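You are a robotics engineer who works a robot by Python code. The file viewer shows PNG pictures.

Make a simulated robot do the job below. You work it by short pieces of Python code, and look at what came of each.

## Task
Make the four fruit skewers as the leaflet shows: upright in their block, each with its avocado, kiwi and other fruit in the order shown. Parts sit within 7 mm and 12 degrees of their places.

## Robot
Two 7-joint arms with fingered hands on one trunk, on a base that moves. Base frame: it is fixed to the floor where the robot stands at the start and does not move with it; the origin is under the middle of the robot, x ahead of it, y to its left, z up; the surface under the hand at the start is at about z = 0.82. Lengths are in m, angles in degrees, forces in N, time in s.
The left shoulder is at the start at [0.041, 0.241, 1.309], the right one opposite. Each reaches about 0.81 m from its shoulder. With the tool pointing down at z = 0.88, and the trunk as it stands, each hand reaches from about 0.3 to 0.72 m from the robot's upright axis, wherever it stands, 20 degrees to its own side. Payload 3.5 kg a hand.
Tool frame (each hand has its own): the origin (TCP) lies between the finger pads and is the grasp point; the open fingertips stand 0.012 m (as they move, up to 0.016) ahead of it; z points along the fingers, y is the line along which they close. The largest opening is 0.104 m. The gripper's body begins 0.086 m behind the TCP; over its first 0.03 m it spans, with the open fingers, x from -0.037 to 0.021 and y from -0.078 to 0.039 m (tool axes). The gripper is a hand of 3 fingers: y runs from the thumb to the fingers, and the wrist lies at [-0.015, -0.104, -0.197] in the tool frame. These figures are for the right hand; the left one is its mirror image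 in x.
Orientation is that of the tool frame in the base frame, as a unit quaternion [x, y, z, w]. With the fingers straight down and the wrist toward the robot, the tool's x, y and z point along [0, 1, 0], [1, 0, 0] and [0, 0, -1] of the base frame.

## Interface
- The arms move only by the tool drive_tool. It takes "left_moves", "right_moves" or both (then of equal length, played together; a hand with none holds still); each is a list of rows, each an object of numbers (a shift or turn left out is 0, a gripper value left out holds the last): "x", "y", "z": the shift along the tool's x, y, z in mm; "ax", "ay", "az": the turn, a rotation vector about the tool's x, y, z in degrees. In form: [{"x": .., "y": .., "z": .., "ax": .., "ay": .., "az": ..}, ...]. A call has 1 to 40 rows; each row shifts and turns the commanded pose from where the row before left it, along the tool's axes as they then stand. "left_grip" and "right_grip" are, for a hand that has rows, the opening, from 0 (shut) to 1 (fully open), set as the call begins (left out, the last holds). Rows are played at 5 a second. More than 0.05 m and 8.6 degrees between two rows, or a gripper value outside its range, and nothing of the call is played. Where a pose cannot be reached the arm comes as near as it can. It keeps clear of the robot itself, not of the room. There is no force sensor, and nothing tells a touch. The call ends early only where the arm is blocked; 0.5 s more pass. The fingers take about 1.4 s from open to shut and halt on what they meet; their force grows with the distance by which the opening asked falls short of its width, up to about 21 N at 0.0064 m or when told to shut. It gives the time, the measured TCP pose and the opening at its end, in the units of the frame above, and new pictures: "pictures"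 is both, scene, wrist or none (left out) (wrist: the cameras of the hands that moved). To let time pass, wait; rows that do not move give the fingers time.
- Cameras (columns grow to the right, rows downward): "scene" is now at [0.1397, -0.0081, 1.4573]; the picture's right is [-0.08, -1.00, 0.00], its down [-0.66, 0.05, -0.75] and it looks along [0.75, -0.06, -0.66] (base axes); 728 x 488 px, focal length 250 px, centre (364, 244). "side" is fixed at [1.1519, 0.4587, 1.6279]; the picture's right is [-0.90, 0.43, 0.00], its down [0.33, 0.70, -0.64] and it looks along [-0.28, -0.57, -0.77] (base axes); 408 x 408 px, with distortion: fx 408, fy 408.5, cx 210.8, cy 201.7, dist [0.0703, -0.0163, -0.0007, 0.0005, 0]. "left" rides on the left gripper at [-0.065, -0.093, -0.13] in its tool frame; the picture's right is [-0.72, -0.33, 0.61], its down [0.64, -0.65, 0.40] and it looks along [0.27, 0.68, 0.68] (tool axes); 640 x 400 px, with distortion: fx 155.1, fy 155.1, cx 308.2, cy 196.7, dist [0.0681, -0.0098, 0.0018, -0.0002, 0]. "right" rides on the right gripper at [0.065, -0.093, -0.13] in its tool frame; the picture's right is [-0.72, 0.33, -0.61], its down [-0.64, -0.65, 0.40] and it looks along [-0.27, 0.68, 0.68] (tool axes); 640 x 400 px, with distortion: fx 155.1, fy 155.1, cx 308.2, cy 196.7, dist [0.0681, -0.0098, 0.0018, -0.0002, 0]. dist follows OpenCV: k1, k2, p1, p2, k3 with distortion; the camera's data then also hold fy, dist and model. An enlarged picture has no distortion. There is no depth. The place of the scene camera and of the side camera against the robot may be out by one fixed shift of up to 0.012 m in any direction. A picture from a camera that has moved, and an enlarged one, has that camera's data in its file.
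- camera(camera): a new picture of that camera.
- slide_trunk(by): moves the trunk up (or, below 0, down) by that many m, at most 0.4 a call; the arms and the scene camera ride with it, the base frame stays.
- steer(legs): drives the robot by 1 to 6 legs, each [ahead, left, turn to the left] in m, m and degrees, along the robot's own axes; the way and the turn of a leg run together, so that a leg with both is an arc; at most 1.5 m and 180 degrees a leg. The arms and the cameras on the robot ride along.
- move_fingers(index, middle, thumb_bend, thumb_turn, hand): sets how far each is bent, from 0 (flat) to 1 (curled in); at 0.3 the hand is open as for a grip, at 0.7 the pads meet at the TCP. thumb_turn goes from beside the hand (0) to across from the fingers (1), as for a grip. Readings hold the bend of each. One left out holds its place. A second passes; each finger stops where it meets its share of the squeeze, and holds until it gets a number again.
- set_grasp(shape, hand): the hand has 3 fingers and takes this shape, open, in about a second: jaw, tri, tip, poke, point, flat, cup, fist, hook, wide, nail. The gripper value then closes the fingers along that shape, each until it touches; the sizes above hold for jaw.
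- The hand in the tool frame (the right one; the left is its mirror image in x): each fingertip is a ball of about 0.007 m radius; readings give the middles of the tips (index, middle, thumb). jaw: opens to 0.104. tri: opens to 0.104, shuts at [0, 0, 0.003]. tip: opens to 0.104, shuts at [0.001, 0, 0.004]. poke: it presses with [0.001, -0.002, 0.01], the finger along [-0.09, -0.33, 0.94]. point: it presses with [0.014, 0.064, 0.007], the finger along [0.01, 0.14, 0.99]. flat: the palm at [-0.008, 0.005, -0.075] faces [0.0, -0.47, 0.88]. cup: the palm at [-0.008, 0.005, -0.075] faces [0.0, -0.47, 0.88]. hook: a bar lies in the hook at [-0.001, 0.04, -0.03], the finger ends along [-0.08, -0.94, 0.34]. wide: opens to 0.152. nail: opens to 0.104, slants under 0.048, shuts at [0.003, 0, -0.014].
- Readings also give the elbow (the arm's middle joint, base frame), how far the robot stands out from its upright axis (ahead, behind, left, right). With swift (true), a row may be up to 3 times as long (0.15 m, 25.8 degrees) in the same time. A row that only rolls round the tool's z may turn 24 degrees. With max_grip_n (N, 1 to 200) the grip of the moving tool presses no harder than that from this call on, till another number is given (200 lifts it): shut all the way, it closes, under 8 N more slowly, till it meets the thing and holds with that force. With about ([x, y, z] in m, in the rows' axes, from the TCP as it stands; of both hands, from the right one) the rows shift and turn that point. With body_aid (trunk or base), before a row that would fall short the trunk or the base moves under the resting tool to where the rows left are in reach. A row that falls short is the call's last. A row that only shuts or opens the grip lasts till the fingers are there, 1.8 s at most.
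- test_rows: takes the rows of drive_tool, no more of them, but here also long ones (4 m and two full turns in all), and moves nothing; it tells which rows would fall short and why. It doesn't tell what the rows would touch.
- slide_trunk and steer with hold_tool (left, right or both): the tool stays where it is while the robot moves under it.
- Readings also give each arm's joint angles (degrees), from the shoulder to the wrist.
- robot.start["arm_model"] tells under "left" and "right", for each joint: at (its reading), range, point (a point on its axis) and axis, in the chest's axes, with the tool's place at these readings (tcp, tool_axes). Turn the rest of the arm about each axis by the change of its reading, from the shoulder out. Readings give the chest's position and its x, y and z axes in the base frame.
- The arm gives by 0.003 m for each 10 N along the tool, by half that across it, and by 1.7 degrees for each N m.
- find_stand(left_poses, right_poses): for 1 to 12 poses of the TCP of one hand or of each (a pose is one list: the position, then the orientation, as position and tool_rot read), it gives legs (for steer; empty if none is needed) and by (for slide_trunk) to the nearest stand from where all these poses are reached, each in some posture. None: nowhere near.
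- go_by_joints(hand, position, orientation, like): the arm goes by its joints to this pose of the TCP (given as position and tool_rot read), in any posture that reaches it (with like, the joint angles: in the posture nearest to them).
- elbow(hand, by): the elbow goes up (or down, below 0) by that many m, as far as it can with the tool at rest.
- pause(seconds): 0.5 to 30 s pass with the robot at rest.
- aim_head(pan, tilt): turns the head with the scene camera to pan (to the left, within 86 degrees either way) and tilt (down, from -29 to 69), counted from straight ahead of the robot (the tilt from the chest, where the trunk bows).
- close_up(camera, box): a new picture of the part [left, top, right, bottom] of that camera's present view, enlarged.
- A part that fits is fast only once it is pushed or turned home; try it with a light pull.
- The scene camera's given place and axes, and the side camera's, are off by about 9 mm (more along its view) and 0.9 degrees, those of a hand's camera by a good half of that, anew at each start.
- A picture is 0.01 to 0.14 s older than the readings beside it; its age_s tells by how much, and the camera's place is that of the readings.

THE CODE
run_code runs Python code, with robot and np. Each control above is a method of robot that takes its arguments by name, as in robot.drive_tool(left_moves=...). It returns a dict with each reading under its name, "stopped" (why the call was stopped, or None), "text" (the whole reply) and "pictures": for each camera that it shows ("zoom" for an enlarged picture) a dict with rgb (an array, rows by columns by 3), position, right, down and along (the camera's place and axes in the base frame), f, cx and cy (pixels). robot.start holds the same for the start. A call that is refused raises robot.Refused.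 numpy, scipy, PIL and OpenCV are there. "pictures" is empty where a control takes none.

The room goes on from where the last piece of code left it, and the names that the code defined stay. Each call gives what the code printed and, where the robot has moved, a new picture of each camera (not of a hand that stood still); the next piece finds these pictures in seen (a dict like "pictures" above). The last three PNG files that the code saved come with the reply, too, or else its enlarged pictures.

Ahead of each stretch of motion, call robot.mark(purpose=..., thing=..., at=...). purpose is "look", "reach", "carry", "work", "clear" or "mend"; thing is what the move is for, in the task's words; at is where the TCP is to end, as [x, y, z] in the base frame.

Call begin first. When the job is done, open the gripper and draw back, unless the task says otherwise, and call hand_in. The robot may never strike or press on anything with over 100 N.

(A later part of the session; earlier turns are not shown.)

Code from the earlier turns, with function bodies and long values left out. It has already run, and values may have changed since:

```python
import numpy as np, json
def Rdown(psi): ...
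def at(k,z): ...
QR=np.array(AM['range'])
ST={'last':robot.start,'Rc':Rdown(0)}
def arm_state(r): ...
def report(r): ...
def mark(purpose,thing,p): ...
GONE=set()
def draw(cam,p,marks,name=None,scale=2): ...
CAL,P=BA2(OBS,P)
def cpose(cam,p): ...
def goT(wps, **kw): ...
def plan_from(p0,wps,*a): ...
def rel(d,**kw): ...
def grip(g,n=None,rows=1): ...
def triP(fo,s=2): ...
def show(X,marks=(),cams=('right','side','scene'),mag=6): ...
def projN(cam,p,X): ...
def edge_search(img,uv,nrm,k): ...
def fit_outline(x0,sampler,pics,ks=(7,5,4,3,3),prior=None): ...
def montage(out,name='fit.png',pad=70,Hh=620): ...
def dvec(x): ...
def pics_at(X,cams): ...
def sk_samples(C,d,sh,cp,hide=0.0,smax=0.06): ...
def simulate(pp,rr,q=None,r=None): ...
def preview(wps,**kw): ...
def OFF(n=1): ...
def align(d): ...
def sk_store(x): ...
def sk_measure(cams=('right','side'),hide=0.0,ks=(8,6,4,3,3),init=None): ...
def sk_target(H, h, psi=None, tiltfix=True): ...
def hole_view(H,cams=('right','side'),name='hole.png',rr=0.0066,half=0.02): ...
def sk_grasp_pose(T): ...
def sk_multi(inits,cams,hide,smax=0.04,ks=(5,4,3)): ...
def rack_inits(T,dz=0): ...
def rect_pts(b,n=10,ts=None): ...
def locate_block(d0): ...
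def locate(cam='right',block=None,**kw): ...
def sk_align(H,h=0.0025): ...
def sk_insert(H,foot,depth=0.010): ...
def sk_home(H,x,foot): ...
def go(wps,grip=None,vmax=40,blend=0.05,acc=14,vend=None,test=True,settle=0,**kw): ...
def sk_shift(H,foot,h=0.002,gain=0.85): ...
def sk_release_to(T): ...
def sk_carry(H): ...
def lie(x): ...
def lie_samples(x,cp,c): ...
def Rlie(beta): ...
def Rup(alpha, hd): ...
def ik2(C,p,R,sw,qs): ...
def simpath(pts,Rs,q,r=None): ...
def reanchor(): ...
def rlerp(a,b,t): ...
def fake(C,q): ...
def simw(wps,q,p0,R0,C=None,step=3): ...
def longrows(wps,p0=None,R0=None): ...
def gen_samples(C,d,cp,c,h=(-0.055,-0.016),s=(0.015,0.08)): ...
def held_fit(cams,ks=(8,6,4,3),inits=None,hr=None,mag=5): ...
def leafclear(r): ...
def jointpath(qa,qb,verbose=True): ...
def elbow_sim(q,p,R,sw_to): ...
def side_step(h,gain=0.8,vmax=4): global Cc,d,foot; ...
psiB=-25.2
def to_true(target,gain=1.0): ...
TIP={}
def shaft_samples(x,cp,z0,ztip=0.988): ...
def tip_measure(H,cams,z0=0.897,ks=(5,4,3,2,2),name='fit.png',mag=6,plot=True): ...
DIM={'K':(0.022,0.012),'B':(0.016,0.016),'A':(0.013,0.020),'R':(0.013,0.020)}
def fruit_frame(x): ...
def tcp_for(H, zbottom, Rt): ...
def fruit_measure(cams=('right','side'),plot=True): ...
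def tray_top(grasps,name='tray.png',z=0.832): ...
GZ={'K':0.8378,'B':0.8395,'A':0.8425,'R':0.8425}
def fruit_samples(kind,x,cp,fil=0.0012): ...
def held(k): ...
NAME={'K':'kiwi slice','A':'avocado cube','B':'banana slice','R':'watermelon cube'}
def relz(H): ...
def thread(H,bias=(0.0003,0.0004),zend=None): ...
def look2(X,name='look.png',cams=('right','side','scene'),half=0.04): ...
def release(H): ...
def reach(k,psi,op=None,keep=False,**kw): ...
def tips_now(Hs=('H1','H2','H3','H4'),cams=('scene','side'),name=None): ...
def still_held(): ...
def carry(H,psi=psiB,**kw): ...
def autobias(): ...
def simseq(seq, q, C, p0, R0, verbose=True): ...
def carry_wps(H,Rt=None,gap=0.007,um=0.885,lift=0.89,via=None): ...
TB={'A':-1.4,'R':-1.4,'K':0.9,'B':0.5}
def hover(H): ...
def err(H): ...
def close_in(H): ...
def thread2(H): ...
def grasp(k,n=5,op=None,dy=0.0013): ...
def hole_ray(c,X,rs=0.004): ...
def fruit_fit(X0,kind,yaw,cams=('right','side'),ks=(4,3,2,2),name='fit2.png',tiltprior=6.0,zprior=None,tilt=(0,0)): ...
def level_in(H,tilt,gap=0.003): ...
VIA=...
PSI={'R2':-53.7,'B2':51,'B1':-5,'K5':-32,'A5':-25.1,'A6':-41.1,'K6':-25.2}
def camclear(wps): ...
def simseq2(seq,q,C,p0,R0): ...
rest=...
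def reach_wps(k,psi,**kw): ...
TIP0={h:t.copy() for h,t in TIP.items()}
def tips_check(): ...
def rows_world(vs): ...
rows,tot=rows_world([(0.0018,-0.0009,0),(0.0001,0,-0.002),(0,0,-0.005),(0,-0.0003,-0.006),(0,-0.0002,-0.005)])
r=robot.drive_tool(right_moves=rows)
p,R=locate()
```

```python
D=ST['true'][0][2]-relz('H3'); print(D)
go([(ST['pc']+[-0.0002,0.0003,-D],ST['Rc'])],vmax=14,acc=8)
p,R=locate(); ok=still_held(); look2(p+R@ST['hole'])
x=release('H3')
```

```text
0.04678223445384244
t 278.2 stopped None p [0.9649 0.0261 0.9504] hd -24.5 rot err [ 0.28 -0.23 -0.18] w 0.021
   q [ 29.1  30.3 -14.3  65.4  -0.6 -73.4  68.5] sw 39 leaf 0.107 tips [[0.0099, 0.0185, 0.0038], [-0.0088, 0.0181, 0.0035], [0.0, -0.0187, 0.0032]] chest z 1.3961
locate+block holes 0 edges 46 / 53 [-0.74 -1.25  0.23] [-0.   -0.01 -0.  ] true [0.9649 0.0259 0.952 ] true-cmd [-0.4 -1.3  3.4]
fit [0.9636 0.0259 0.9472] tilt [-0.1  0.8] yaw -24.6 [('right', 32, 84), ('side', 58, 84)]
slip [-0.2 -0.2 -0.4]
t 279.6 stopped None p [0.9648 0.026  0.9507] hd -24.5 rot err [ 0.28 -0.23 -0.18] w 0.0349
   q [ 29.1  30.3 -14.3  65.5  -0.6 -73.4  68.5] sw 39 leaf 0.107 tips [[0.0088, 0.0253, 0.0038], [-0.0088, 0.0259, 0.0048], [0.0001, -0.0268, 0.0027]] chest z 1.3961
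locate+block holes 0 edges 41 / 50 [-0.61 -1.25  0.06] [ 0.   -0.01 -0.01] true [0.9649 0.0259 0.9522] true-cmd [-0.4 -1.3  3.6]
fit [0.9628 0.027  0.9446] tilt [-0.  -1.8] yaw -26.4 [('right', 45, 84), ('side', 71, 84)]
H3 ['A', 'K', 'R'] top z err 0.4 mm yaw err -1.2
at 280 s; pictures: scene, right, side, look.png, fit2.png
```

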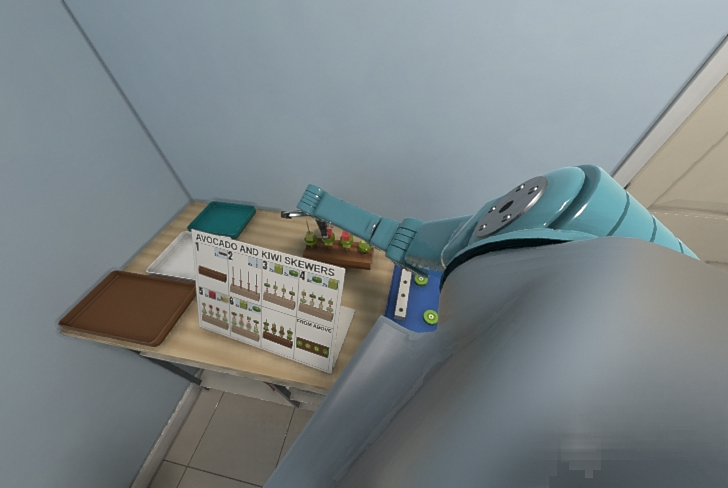

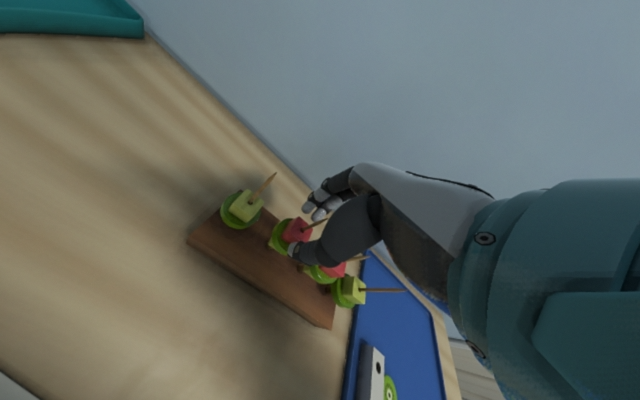

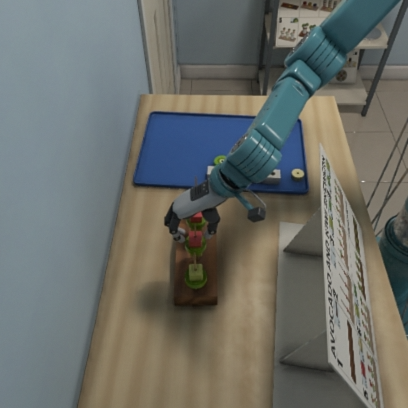

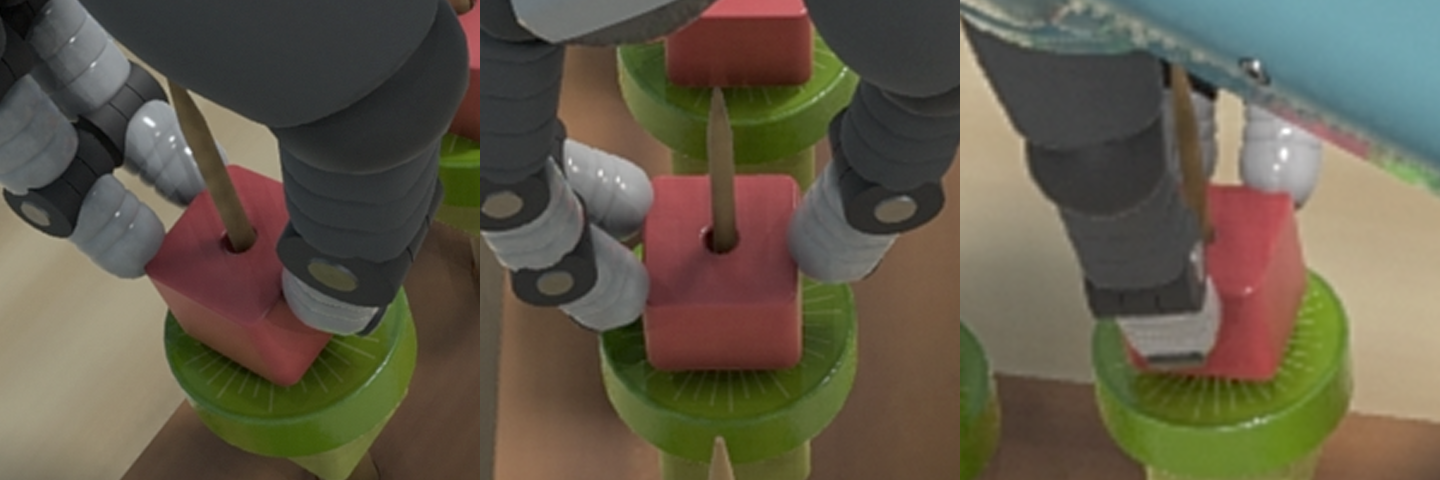

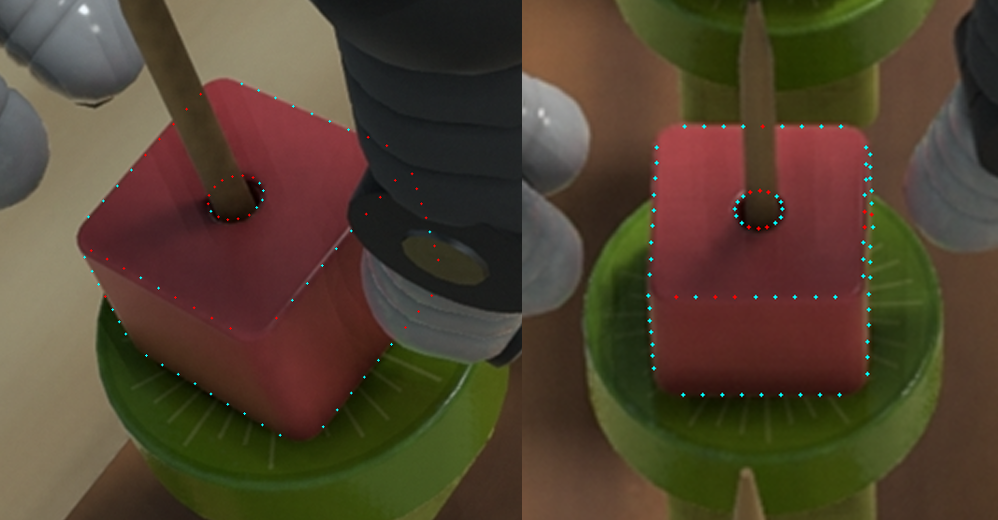

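```python
ST['pc']=ST['pc']+[-0.0004,0.0002,0.002]
GZ['B']=0.8386; GZ['A']=0.8412; DIM['B']=(0.016,0.0166)
def grasp(k,n=5,op=None,dy=0.001):
    go([(to_true(at(k,GZ[k[0]])+ST['Rc']@[0,dy,0],gain=np.array([0.8,0.8,0.98])),ST['Rc'])],vend=8,grip=op)
    GONE.add(k); grip(0.0,n=n,rows=2); ST['kind']=k[0]; ST['key']=k
    return held(k)
reach('B1',PSI['B1'],via=VIA['B1'])
look2(P['B1'],half=0.06,cams=('right','side'))
```

```text
end q [-65.   6.  25. 101.  -2. -10.  47.] sw 120 min leaf 0.111 limit margin -9
t 284.1 stopped None p [ 0.5363 -0.2832  0.8684] hd -5.4 rot err [ 0.17  0.15 -0.43] w 0.0415
   q [-64.4  -3.4  34.4 108.3  36.7 -16.2   2.6] sw 108 leaf 0.407 tips [[0.0088, 0.0296, 0.0037], [-0.0094, 0.0304, 0.0042], [-0.0004, -0.0313, 0.0036]] chest z 1.3963
locate right 5 [ 0.98 -0.23  0.94] [-0.04  0.04  0.17] max 0.26
   true [ 0.5376 -0.2832  0.8698] true-cmd [-1.5  2.   1.5] rot [ 0.37  0.04 -0.33]
B1 seen by side at [-0.  -0.2  0. ] [0.29 0.87]
at 284 s; pictures: scene, right, side, look.png
```

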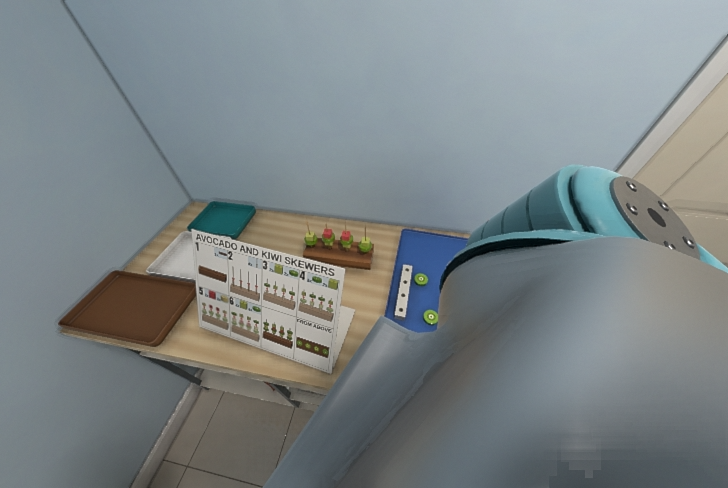

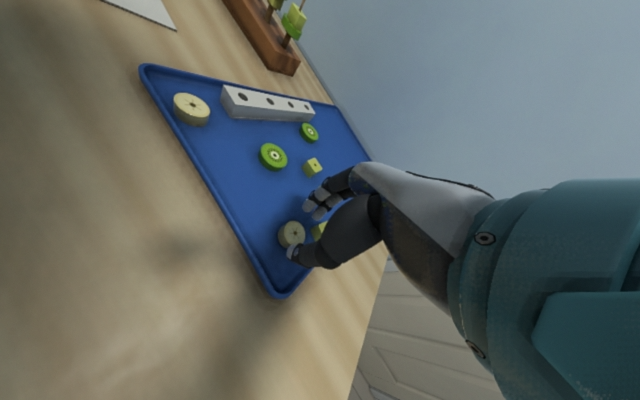

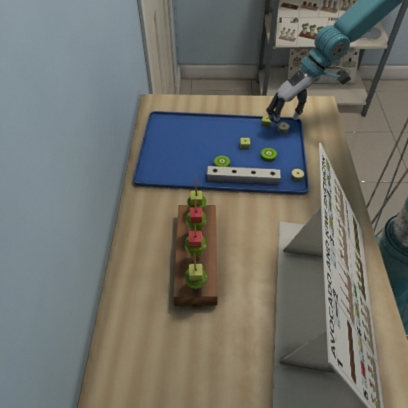

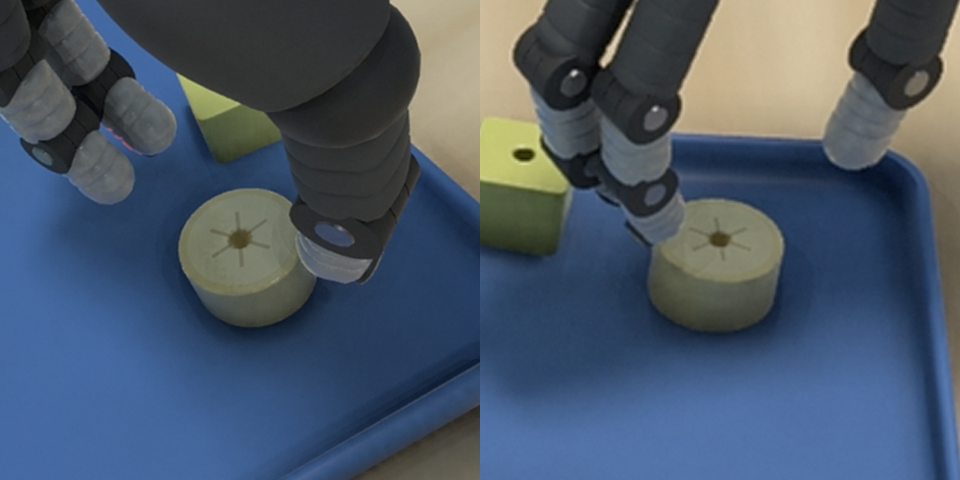

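```python
grasp('B1',n=5,dy=0.0003)
tips_check()
```

```text
t 285.3 stopped None p [ 0.5395 -0.2843  0.8363] hd -5.3 rot err [ 0.32 -0.01 -0.27] w 0.0422
   q [-60.9  -0.1  31.3 100.7  32.5 -11.9   6.9] sw 110 leaf 0.405 tips [[0.0088, 0.0296, 0.0037], [-0.0092, 0.029, 0.0041], [-0.0004, -0.0313, 0.0036]] chest z 1.3956
t 286.3 stopped None p [ 0.5397 -0.2832  0.836 ] hd -5.4 rot err [ 0.33  0.15 -0.43] w 0.0191
   q [-61.   -0.1  31.4 101.   32.6 -12.3   7. ] sw 109 leaf 0.404 tips [[0.0084, 0.0177, 0.0044], [-0.0094, 0.0187, 0.0057], [0.0003, -0.0218, 0.0035]] chest z 1.3956
locate right 3 [0.69 0.04 0.64] [ 0.02 -0.01 -0.01] max 0.07
   true [ 0.5408 -0.284   0.8383] true-cmd [0.1 2.8 0.6] rot [ 0.36  0.13 -0.35]
hole [ 0.5392 -0.2851  0.8408] moved [-0.1  0.   0. ] (np.float64(0.2347528189674306), np.float64(0.7314974904106428))
fit [ 0.5395 -0.2848  0.8411] tilt [-0.4  2.4] yaw -5.3 [('right', 39, 68), ('side', 59, 68)]
in tool [-1.2 -1.5 -2.5] dyaw 0.0
H1 tip [ 0.9084 -0.0877  0.988 ] off hole [-0.3 -0.2] [('scene', 52, 52), ('side', 52, 52)]
H2 tip [ 0.936  -0.0295  0.988 ] off hole [0.1 0.1] [('scene', 52, 52), ('side', 52, 52)]
H3 tip [0.9627 0.0281 0.988 ] off hole [-0.3 -0. ] [('scene', 52, 52), ('side', 50, 52)]
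H4 tip [0.9899 0.0862 0.988 ] off hole [-0.4  0.3] [('scene', 52, 52), ('side', 45, 52)]
common shift [-0.  -0.2] each {'H1': array([-0.1, -0. ]), 'H2': array([0. , 0.2]), 'H3': array([ 0. , -0.1]), 'H4': array([-0.,  0.])}
at 286 s; pictures: scene, right, side, fit2.png
```

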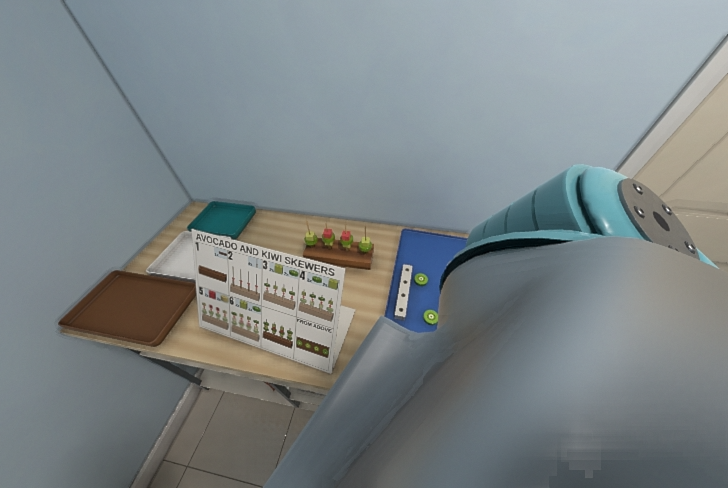

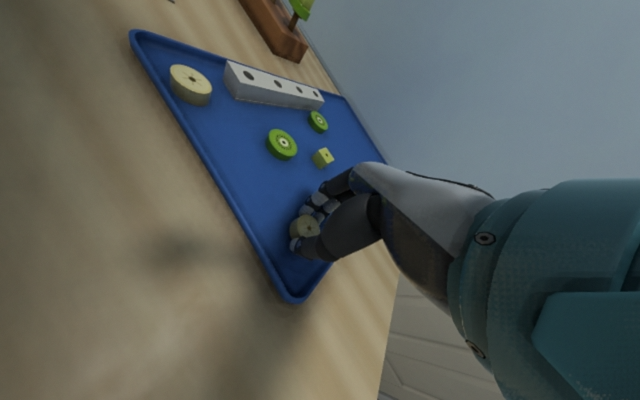

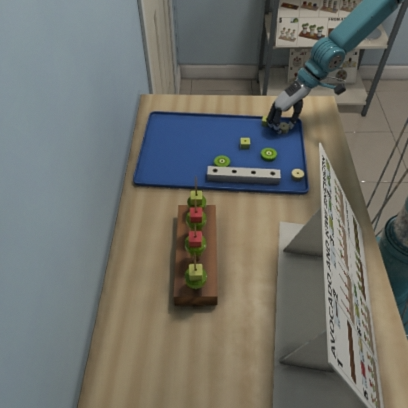

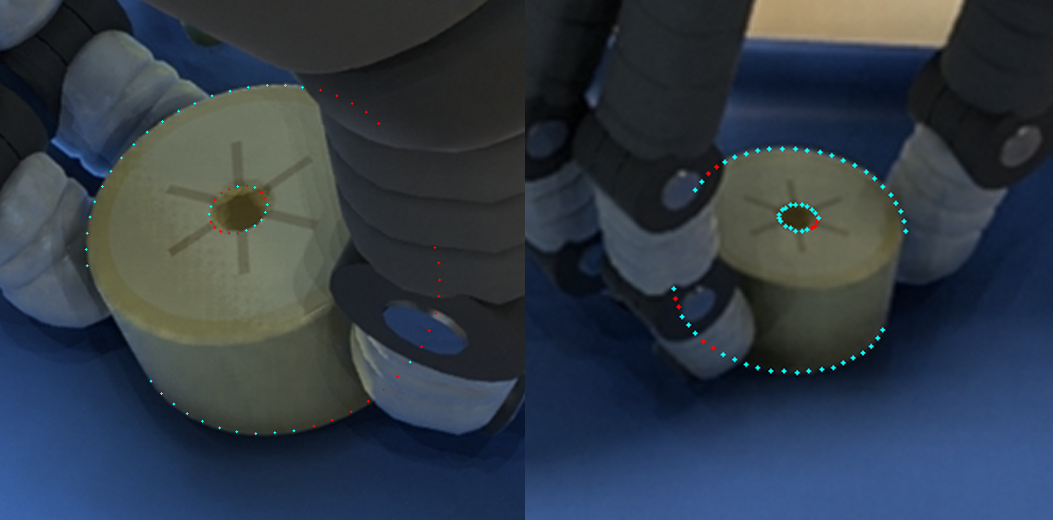

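```python
def carry(H,psi=psiB,**kw):
    Rt=Rdown(psi); wps=carry_wps(H,Rt,**kw); full=wps+[(np.r_[wps[-1][0][:2],relz(H)-0.003],Rt)]
    o=preview(full); Q=np.array([a[0] for a in o])
    t=robot.test_rows(right_moves=plan_from(ST['pc'],full,48,0.05,20,None)[0]); assert 'every row is in reach' in t['text'],t['text']
    assert np.minimum(Q-QR[:,0],QR[:,1]-Q)[-6:].min()>8 and min(x[2] for x in o)>0.08 and camclear(full)>0.1
    mark('carry',NAME[ST['kind']],at(H,relz(H)))
    go(wps,settle=1); return hover(H)
TB['B']=1.8
carry('H4',via=VIA['B1'],gap=0.009)
```

```text
end q [ 46.  13.   4.  36. -27. -60.  63.] sw 7 min leaf 0.095 limit margin 1
t 291.0 stopped None p [0.9902 0.0879 1.0125] hd -25.5 rot err [-0.19 -0.12 -0.28] w 0.0199
   q [ 42.2  15.9   0.9  56.8 -19.2 -77.3  56.8] sw 12 leaf 0.113 tips [[0.0084, 0.0177, 0.0044], [-0.0094, 0.0181, 0.0043], [-0.0007, -0.0219, 0.0041]] chest z 1.396
locate+block holes 1 edges 54 / 62 [-1.73 -0.93 -0.51] [ 0.   -0.01  0.01] true [0.9905 0.0856 1.0124] true-cmd [-1.1 -1.6  1.6]
{'right': (np.float64(0.5), np.float64(0.83)), 'side': (np.float64(0.58), np.float64(0.9))}
hole [0.9892 0.0841 1.0139] [0.06, 0.06] in tool [-1.92 -0.54 -1.54] was [-1.25 -1.51 -2.52]
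fit [0.9892 0.0845 1.0146] tilt [-0.4  1.9] yaw -25.4 [('right', 43, 68), ('side', 54, 68)]
underside hole [0.9893 0.0841 0.9973] tip-bot [ 0.6  2.4 -9.3] tip-top [0.7 2.3]
at 291 s; pictures: scene, right, side, fit2.png
```

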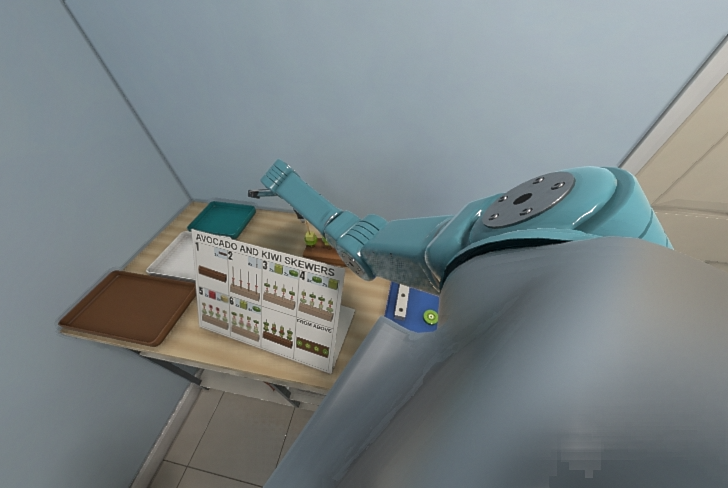

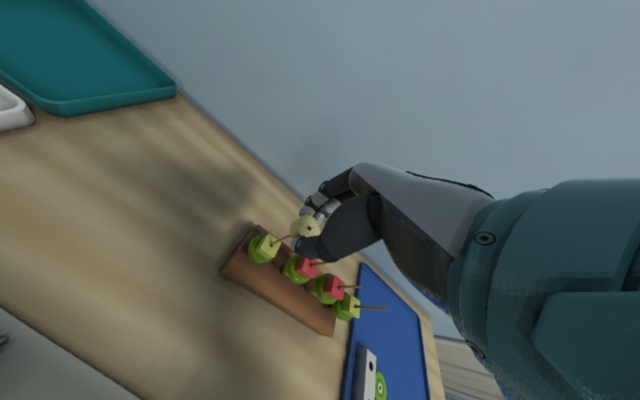

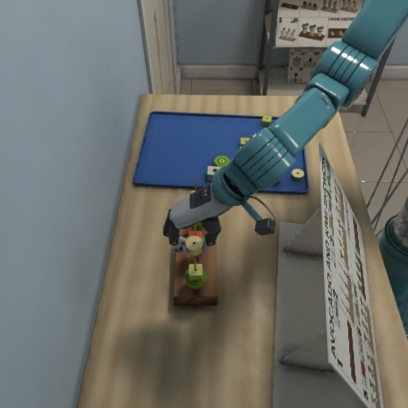

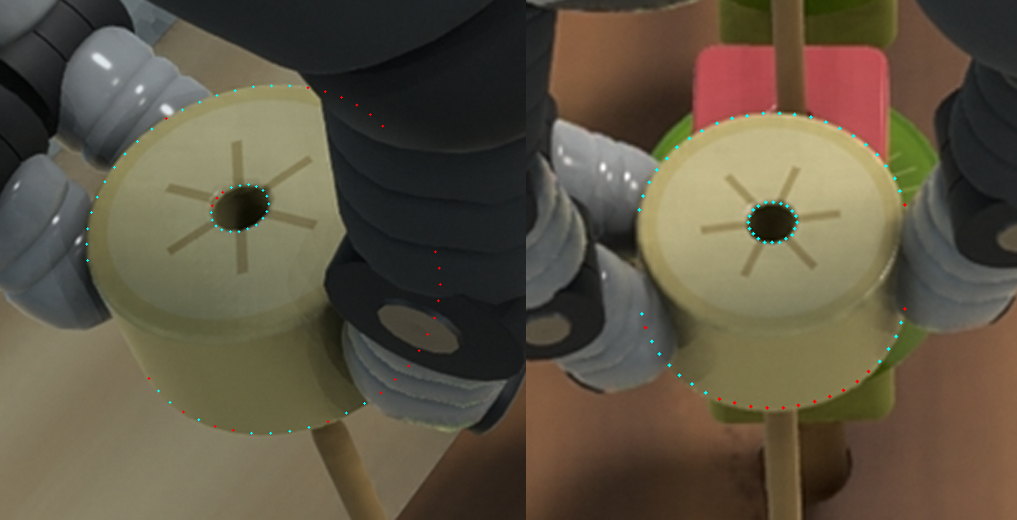

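```python
close_in('H4')
assert np.linalg.norm(err('H4'))<0.0015
o=preview([(np.r_[ST['pc'][:2],relz('H4')-0.002],ST['Rc'])]); assert min(a[2] for a in o)>0.085
thread2('H4')
assert still_held()
x=release('H4')
```

```text
t 291.8 stopped None p [0.9917 0.0885 1.0049] hd -25.5 rot err [-0.19 -0.12 -0.28] w 0.0196
   q [ 42.7  15.6   0.6  54.7 -19.6 -75.9  57.7] sw 12 leaf 0.113 tips [[0.0084, 0.0177, 0.0044], [-0.0094, 0.0181, 0.0043], [-0.0007, -0.0219, 0.0041]] chest z 1.396
locate+block holes 1 edges 50 / 58 [-0.84 -0.63  0.8 ] [-0.02  0.01  0.04] true [0.9914 0.0884 1.0061] true-cmd [-0.7 -0.9  1.6]
{'right': (np.float64(0.5), np.float64(0.85)), 'side': (np.float64(0.58), np.float64(0.91))}
hole [0.99   0.0872 1.0077] [0.18, 0.18] in tool [-1.67 -0.76 -1.68] was [-1.92 -0.54 -1.54]
fit [0.99   0.0876 1.0081] tilt [-1.1  2.9] yaw -25.5 [('right', 37, 68), ('side', 49, 68)]
underside hole [0.9903 0.0868 0.9912] tip-bot [-0.4 -0.4 -3.2] tip-top [-0.1 -0.7]
end q [ 46.  15.  -1.  35. -22. -61.  65.] sw 13 min leaf 0.098 limit margin 33
t 293.9 stopped None p [0.9918 0.0907 0.9369] hd -25.5 rot err [-0.04 -0.16 -0.28] w 0.0209
   q [ 45.8  14.4  -0.9  35.5 -22.7 -61.2  65.3] sw 12 leaf 0.097 tips [[0.0092, 0.0168, 0.0036], [-0.0081, 0.0193, 0.0039], [-0.0007, -0.0219, 0.0041]] chest z 1.396
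locate+block holes 0 edges 47 / 54 [-0.94 -1.07  1.08] [ 0.01 -0.03  0.03] true [0.992  0.0891 0.9383] true-cmd [-0.1  0.4  0.4]
fit [0.9904 0.0878 0.9408] tilt [-0.8  0.9] yaw -25.5 [('right', 27, 68), ('side', 46, 68)]
slip [-0.1 -0.1 -0.8]
t 295.3 stopped None p [0.9918 0.0907 0.9369] hd -25.5 rot err [-0.04 -0.16 -0.28] w 0.0448
   q [ 45.8  14.4  -0.9  35.5 -22.7 -61.2  65.3] sw 12 leaf 0.097 tips [[0.0086, 0.029, 0.004], [-0.0084, 0.0296, 0.0037], [0.0001, -0.0296, 0.0026]] chest z 1.396
locate+block holes 0 edges 47 / 52 [-0.82 -1.13  0.87] [ 0.   -0.01  0.03] true [0.9921 0.089  0.9381] true-cmd [-0.   0.3  0.2]
fit [0.9901 0.0869 0.9403] tilt [-0.9  0.4] yaw -25.2 [('right', 29, 68), ('side', 61, 68)]
H4 ['K', 'A', 'B'] top z err 0.3 mm yaw err 0.0
at 295 s; pictures: scene, right, side, look.png, fit2.png
```

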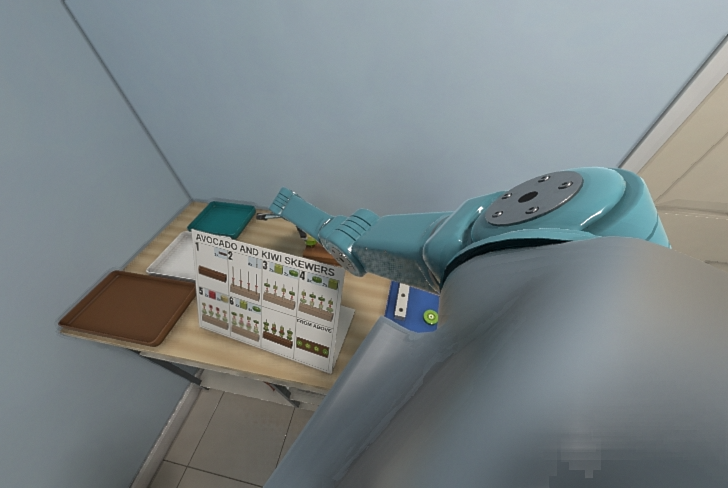

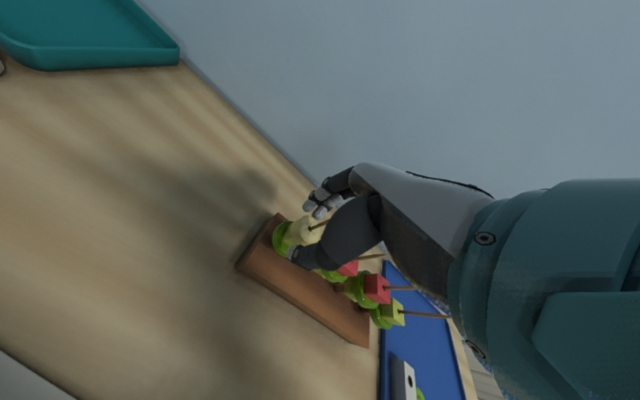

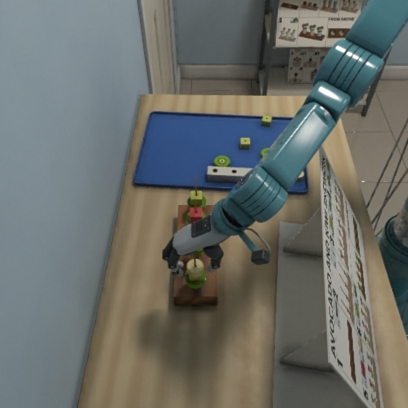

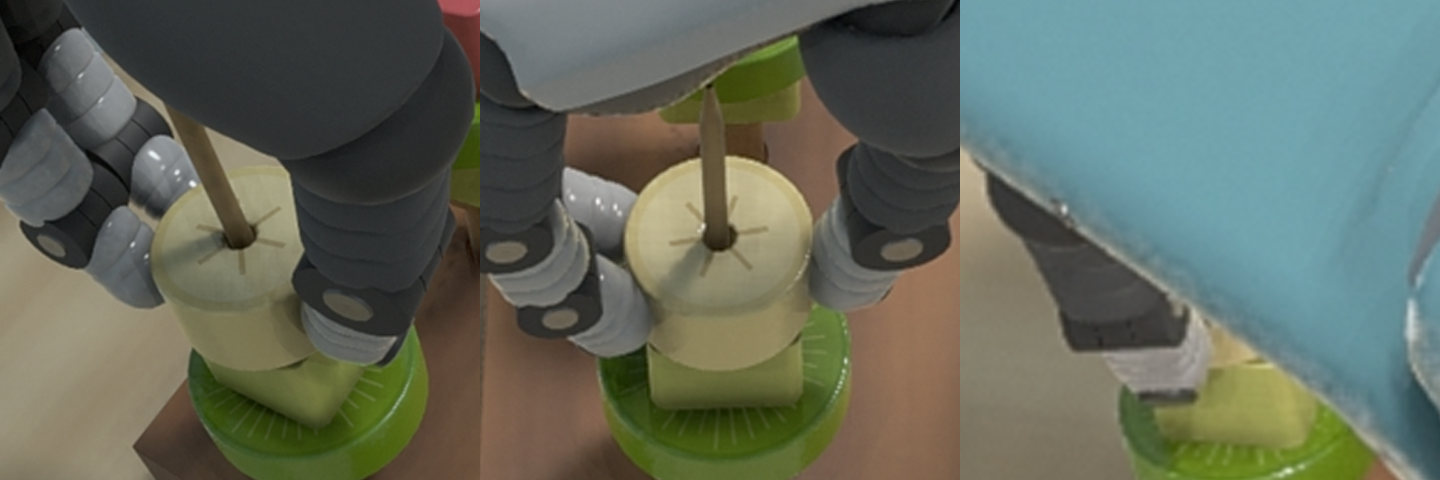

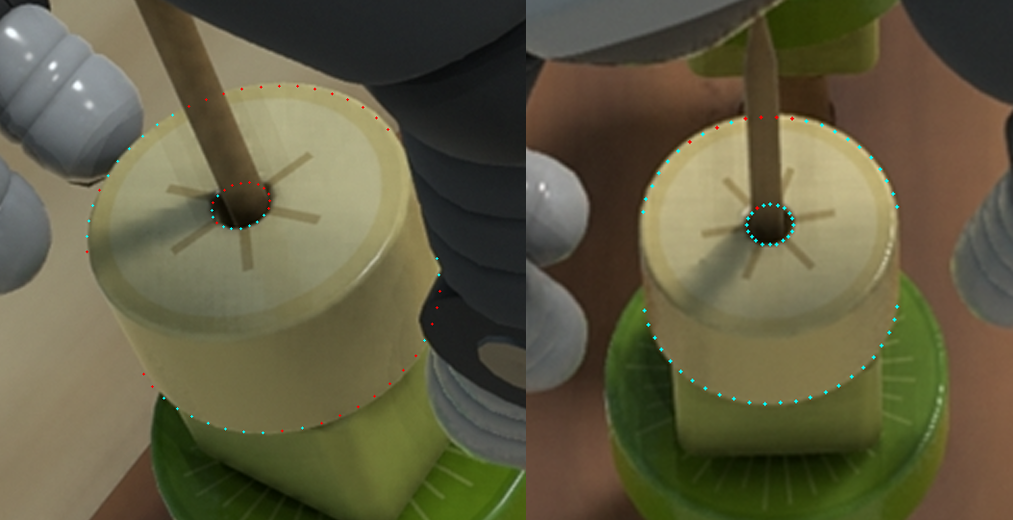

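```python
C,q,el,wr=arm_state(ST['last'])
simseq2(rest[2:],q,C,ST['pc'],ST['Rc'])
print('alt'); simseq2([rest[2],('sw',35)]+rest[3:],q,C,ST['pc'],ST['Rc'])
tray_top([('B2',51,0.044),('K5',-32,0.056),('A6',-41.1,0.038)])
```

```text
B2 [-50.  23.  13. 106.  55. -25. -38.] sw 91 maxj2 27 margin 10(j1) leaf 0.099 cam 0.111 step 13
   H1 [  9.  15.  26.  87. -13. -72.  40.] sw 12 maxj2 23 margin 12(j1) leaf 0.112 cam 0.122 step 8
   K5 [-16.   4.  44.  92.  -6. -50.  36.] sw 26 maxj2 18 margin 27(j6) leaf 0.114 cam 0.138 step 7
   H4 [ 44.  11.  10.  44. -29. -65.  58.] sw 1 maxj2 15 margin 27(j2) leaf 0.096 cam 0.111 step 11
   A5 [-32.  -4.  48. 101.   9. -41.  22.] sw 47 maxj2 15 margin 19(j2) leaf 0.096 cam 0.111 step 10
   H3 [ 30.  12.  16.  68. -24. -73.  48.] sw 3 maxj2 14 margin 19(j2) leaf 0.075 cam 0.121 step 8
   A6 [-39. -15.  55. 103.   8. -35.  30.] sw 65 maxj2 14 margin 7(j2) leaf 0.077 cam 0.121 step 8
   H2 [ 19.  14.  20.  82. -18. -75.  43.] sw 7 maxj2 16 margin 7(j2) leaf 0.087 cam 0.127 step 6
   K6 [-34. -14.  42. 108.  -4. -40.  29.] sw 40 maxj2 16 margin 9(j2) leaf 0.089 cam 0.122 step 7
   H1 [  9.  15.  26.  90. -13. -74.  39.] sw 11 maxj2 17 margin 9(j2) leaf 0.116 cam 0.126 step 6
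alt
   B2 [-50.  23.  13. 106.  55. -25. -38.] sw 91 maxj2 27 margin 10(j1) leaf 0.099 cam 0.111 step 13
   H1 [  9.  15.  26.  87. -13. -72.  40.] sw 12 maxj2 23 margin 12(j1) leaf 0.112 cam 0.122 step 8
   elbow dz 0.023
   K5 [-26.  16.  29.  92.  -5. -51.  58.] sw 49 maxj2 34 margin 26(j6) leaf 0.136 cam 0.138 step 7
   H4 [ 43.  18.  -7.  44. -15. -67.  65.] sw 20 maxj2 31 margin 24(j6) leaf 0.104 cam 0.111 step 11
   A5 [-42.   8.  34. 101.   2. -39.  48.] sw 68 maxj2 31 margin 20(j1) leaf 0.105 cam 0.111 step 10
   H3 [ 28.  23.  -2.  68. -10. -76.  60.] sw 24 maxj2 31 margin 20(j1) leaf 0.095 cam 0.121 step 8
   A6 [-51.  -5.  40. 103.  -3. -35.  59.] sw 85 maxj2 31 margin 9(j1) leaf 0.097 cam 0.121 step 8
   H2 [ 16.  28.   3.  82.  -5. -79.  58.] sw 30 maxj2 33 margin 10(j1) leaf 0.115 cam 0.127 step 7
   K6 [-43.   1.  26. 108. -13. -43.  58.] sw 63 maxj2 33 margin 18(j1) leaf 0.118 cam 0.122 step 8
   H1 [  4.  31.  10.  90.  -1. -77.  57.] sw 36 maxj2 34 margin 19(j1) leaf 0.140 cam 0.126 step 8
at 295 s; pictures: tray.png
```

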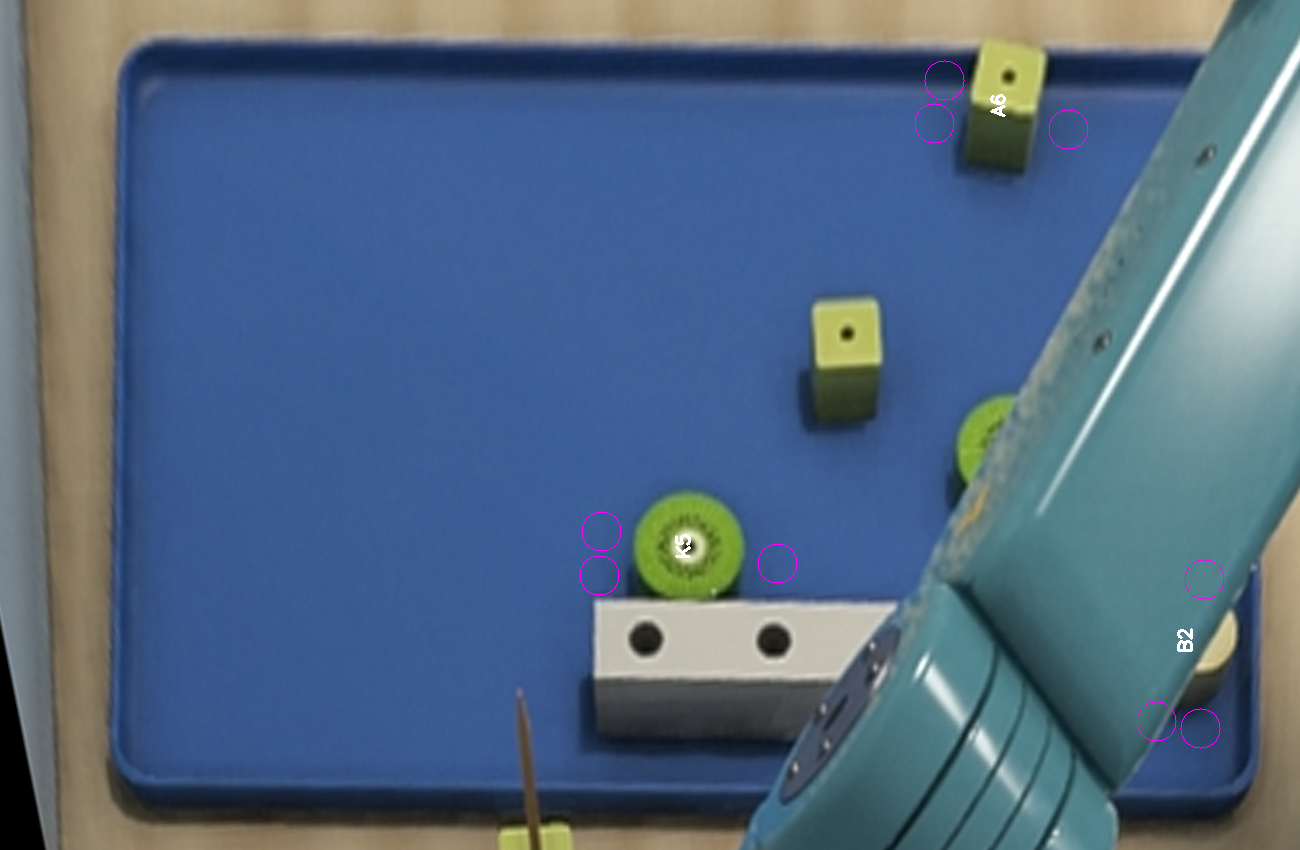

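```python
reach('B2',PSI['B2'],via=VIA['B2'])
look2(P['B2'],half=0.06,cams=('right','side','scene'))
```

```text
end q [-50.  23.  13. 106.  55. -25. -37.] sw 91 min leaf 0.100 limit margin 10
t 300.1 stopped None p [ 0.6079 -0.1056  0.8669] hd 50.5 rot err [ 0.03 -0.25 -0.52] w 0.0448
   q [-53.4  23.9  15.5 112.7  50.2 -27.4 -30.4] sw 91 leaf 0.260 tips [[0.0086, 0.029, 0.004], [-0.0084, 0.0296, 0.0037], [0.0001, -0.0296, 0.0026]] chest z 1.3958
locate right 4 [-0.11  1.41  0.42] [ 0.03  0.02 -0.06] max 0.15
   true [ 0.6081 -0.106   0.8678] true-cmd [ 0.5  0.9 -0.5] rot [ 0.03 -0.17 -0.49]
B2 seen by side at [ 0.3 -1.7  0. ] [0.27 2.44]
at 300 s; pictures: scene, right, side, look.png
```

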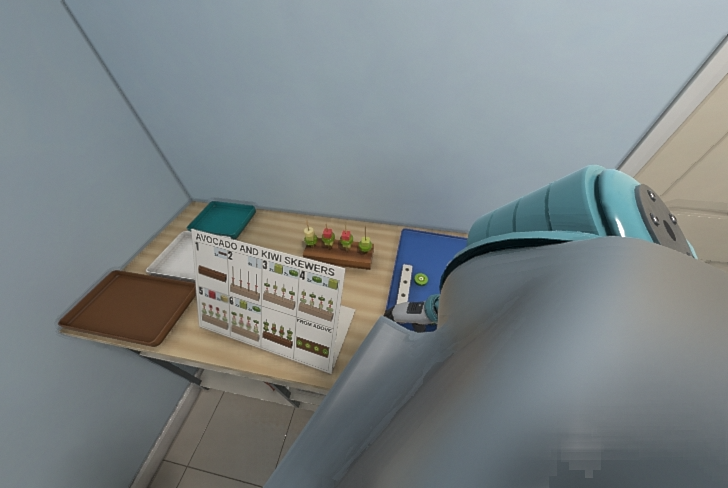

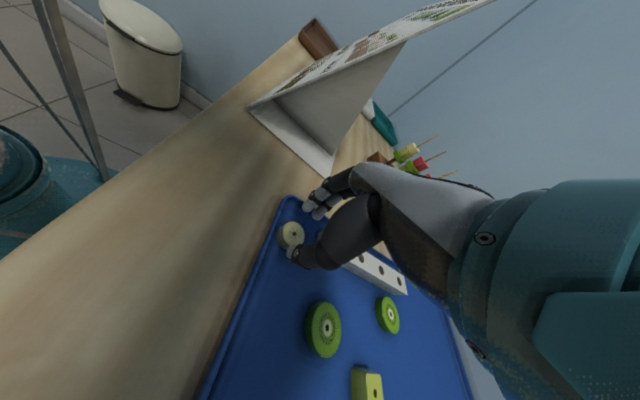

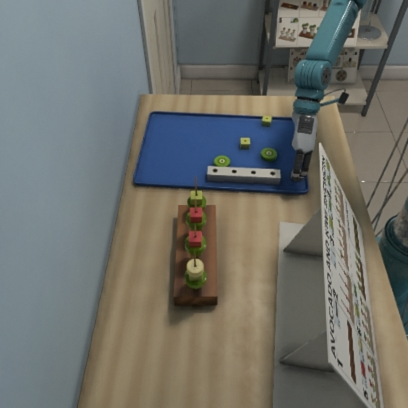

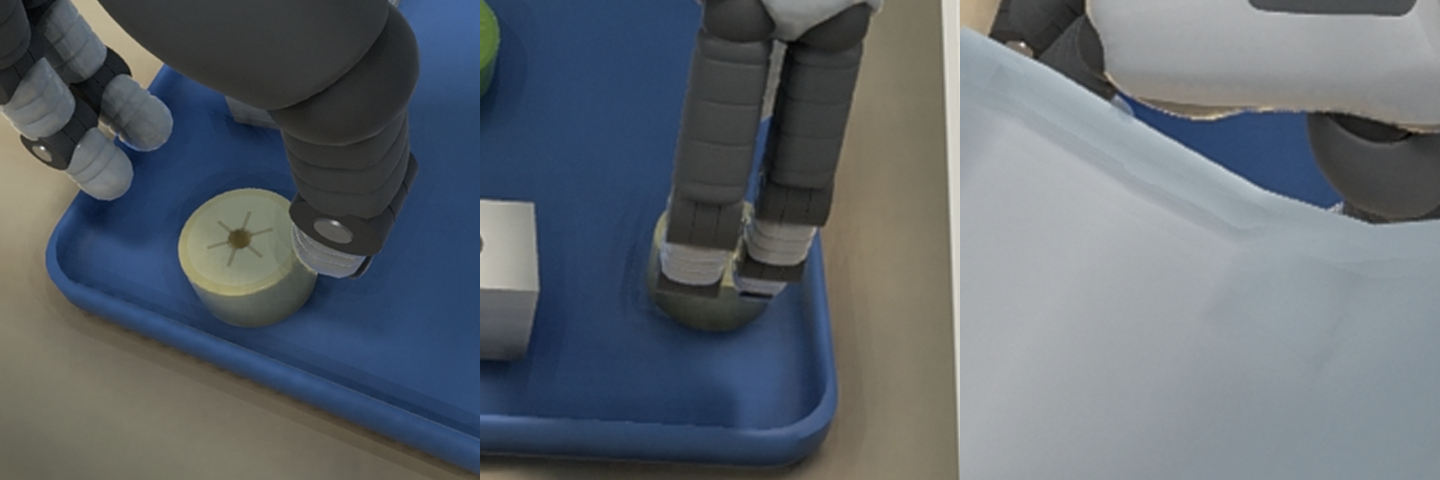

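```python
grasp('B2',n=5,dy=0.0003); ST['dyaw']=0
assert abs(ST['hole'][0])<0.003 and 0.015<ST['last']['right_width']<0.028
tips_check()
carry('H1',via=VIA['B2'],gap=0.009)
```

```text
t 301.4 stopped None p [ 0.6075 -0.1074  0.8369] hd 50.8 rot err [ 0.07 -0.15 -0.15] w 0.0448
   q [-50.2  25.7  11.1 105.7  52.8 -22.7 -33.5] sw 94 leaf 0.262 tips [[0.0086, 0.029, 0.004], [-0.0084, 0.0296, 0.0037], [0.0001, -0.0296, 0.0026]] chest z 1.3958
t 303.0 stopped None p [ 0.6074 -0.1075  0.8369] hd 50.8 rot err [ 0.07 -0.15 -0.15] w 0.0252
   q [-50.3  25.7  11.1 105.7  52.8 -22.7 -33.5] sw 94 leaf 0.262 tips [[0.0089, 0.016, 0.0037], [-0.0083, 0.0186, 0.004], [-0.0002, -0.0208, 0.0029]] chest z 1.3958
locate right 2 [-0.08  0.87 -0.04] [ 0.01 -0.    0.03] max 0.09
   true [ 0.6083 -0.1067  0.8382] true-cmd [ 0.8  0.9 -1.5] rot [ 0.12 -0.19 -0.08]
hole [ 0.6079 -0.1086  0.8408] moved [ 0.1 -1.7  0. ] (np.float64(0.2837182855640962), np.float64(0.7409785928786592))
fit [ 0.6075 -0.1087  0.8415] tilt [-0.8 -0.1] yaw 50.9 [('right', 46, 68), ('side', 20, 68)]
in tool [-0.9 -1.8 -2.6] dyaw -0.0
H1 tip [ 0.9084 -0.0876  0.988 ] off hole [-0.3 -0.2] [('scene', 52, 52), ('side', 52, 52)]
H2 tip [ 0.9358 -0.0295  0.988 ] off hole [-0.   0.1] [('scene', 52, 52), ('side', 52, 52)]
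H3 tip [0.9627 0.028  0.988 ] off hole [-0.4 -0.1] [('scene', 52, 52), ('side', 51, 52)]
H4 tip [0.9896 0.0861 0.988 ] off hole [-0.6  0.1] [('scene', 52, 52), ('side', 44, 52)]
common shift [-0.1 -0.3] each {'H1': array([0. , 0.1]), 'H2': array([-0. ,  0.3]), 'H3': array([ 0.1, -0.1]), 'H4': array([-0.2, -0.1])}
end q [  8.  16.  24.  86. -12. -71.  42.] sw 15 min leaf 0.113 limit margin 10
t 307.0 stopped None p [ 0.9099 -0.086   1.0114] hd -25.5 rot err [ 0.06 -0.1  -0.28] w 0.0236
   q [ 10.2  19.4  24.2  98.   -9.5 -85.3  39.4] sw 15 leaf 0.140 tips [[0.0089, 0.016, 0.0037], [-0.0078, 0.018, 0.004], [0.0011, -0.0213, 0.0024]] chest z 1.3962
locate+block holes 1 edges 51 / 54 [-0.94 -0.45  0.99] [-0.03  0.02  0.07] true [ 0.9104 -0.0861  1.0119] true-cmd [0.1 0.9 1.2]
{'right': (np.float64(0.51), np.float64(0.85)), 'side': (np.float64(0.53), np.float64(0.89))}
hole [ 0.9085 -0.0865  1.0141] [0.1, 0.1] in tool [-1.12 -1.58 -2.19] was [-0.91 -1.78 -2.61]
fit [ 0.9085 -0.0861  1.0144] tilt [0.  0.7] yaw -25.4 [('right', 41, 68), ('side', 65, 68)]
underside hole [ 0.9085 -0.0861  0.9975] tip-bot [ 0.  -1.2 -9.5] tip-top [-0.  -0.9]
at 307 s; pictures: scene, right, side, fit2.png
```

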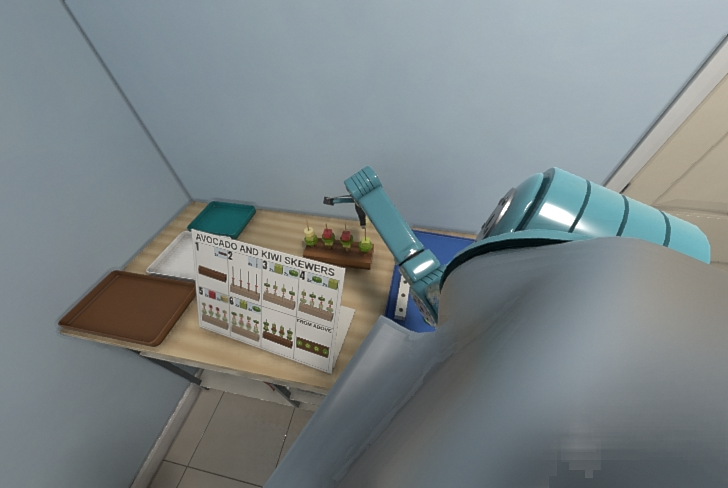

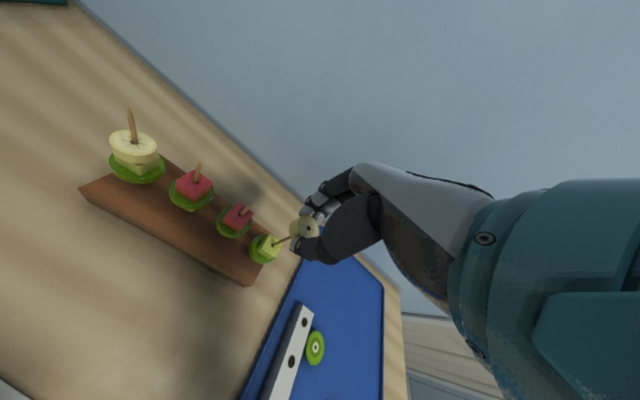

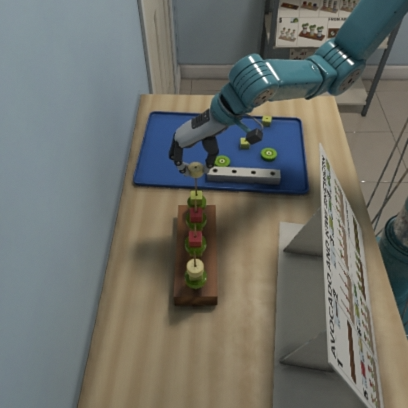

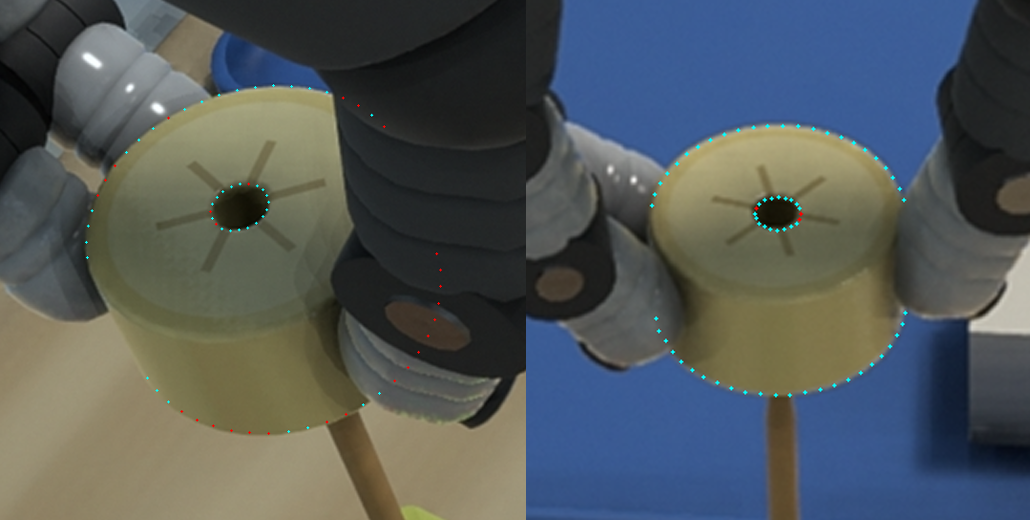

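```python
thread('H1',bias=np.array([0.0,0.0004]))
assert still_held()
x=release('H1')
```

```text
t 309.2 stopped None p [ 0.9103 -0.0885  0.9376] hd -25.5 rot err [ 0.12 -0.19 -0.28] w 0.0227
   q [  7.9  16.9  23.7  87.1 -11.8 -71.7  43.2] sw 15 leaf 0.115 tips [[0.0089, 0.016, 0.0037], [-0.0092, 0.0172, 0.0034], [0.0006, -0.0218, 0.0027]] chest z 1.3962
locate+block holes 1 edges 44 / 50 [-0.34 -0.89  0.71] [-0.06 -0.   -0.  ] true [ 0.9096 -0.0885  0.9389] true-cmd [-0.7 -0.8  1.1]
fit [ 0.9078 -0.0881  0.9416] tilt [2.  2.7] yaw -25.4 [('right', 34, 68), ('side', 56, 68)]
slip [ 0.8 -0.2 -0.6]
t 310.6 stopped None p [ 0.909  -0.0873  0.9382] hd -25.3 rot err [ 0.09 -0.35 -0.12] w 0.0423
   q [  7.9  16.8  23.6  87.2 -11.8 -71.8  43.2] sw 15 leaf 0.114 tips [[0.0098, 0.0294, 0.0042], [-0.009, 0.0306, 0.004], [0.0002, -0.0297, 0.0021]] chest z 1.3962
locate+block holes 1 edges 39 / 48 [-0.56 -0.59  0.62] [-0.05 -0.01  0.  ] true [ 0.9092 -0.088   0.9388] true-cmd [-1.1 -0.3  1. ]
fit [ 0.9079 -0.0878  0.9409] tilt [0.7 1.9] yaw -25.2 [('right', 37, 68), ('side', 65, 68)]
H1 ['K', 'A', 'B'] top z err 0.9 mm yaw err 0.0
at 311 s; pictures: scene, right, side, look.png, fit2.png
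```

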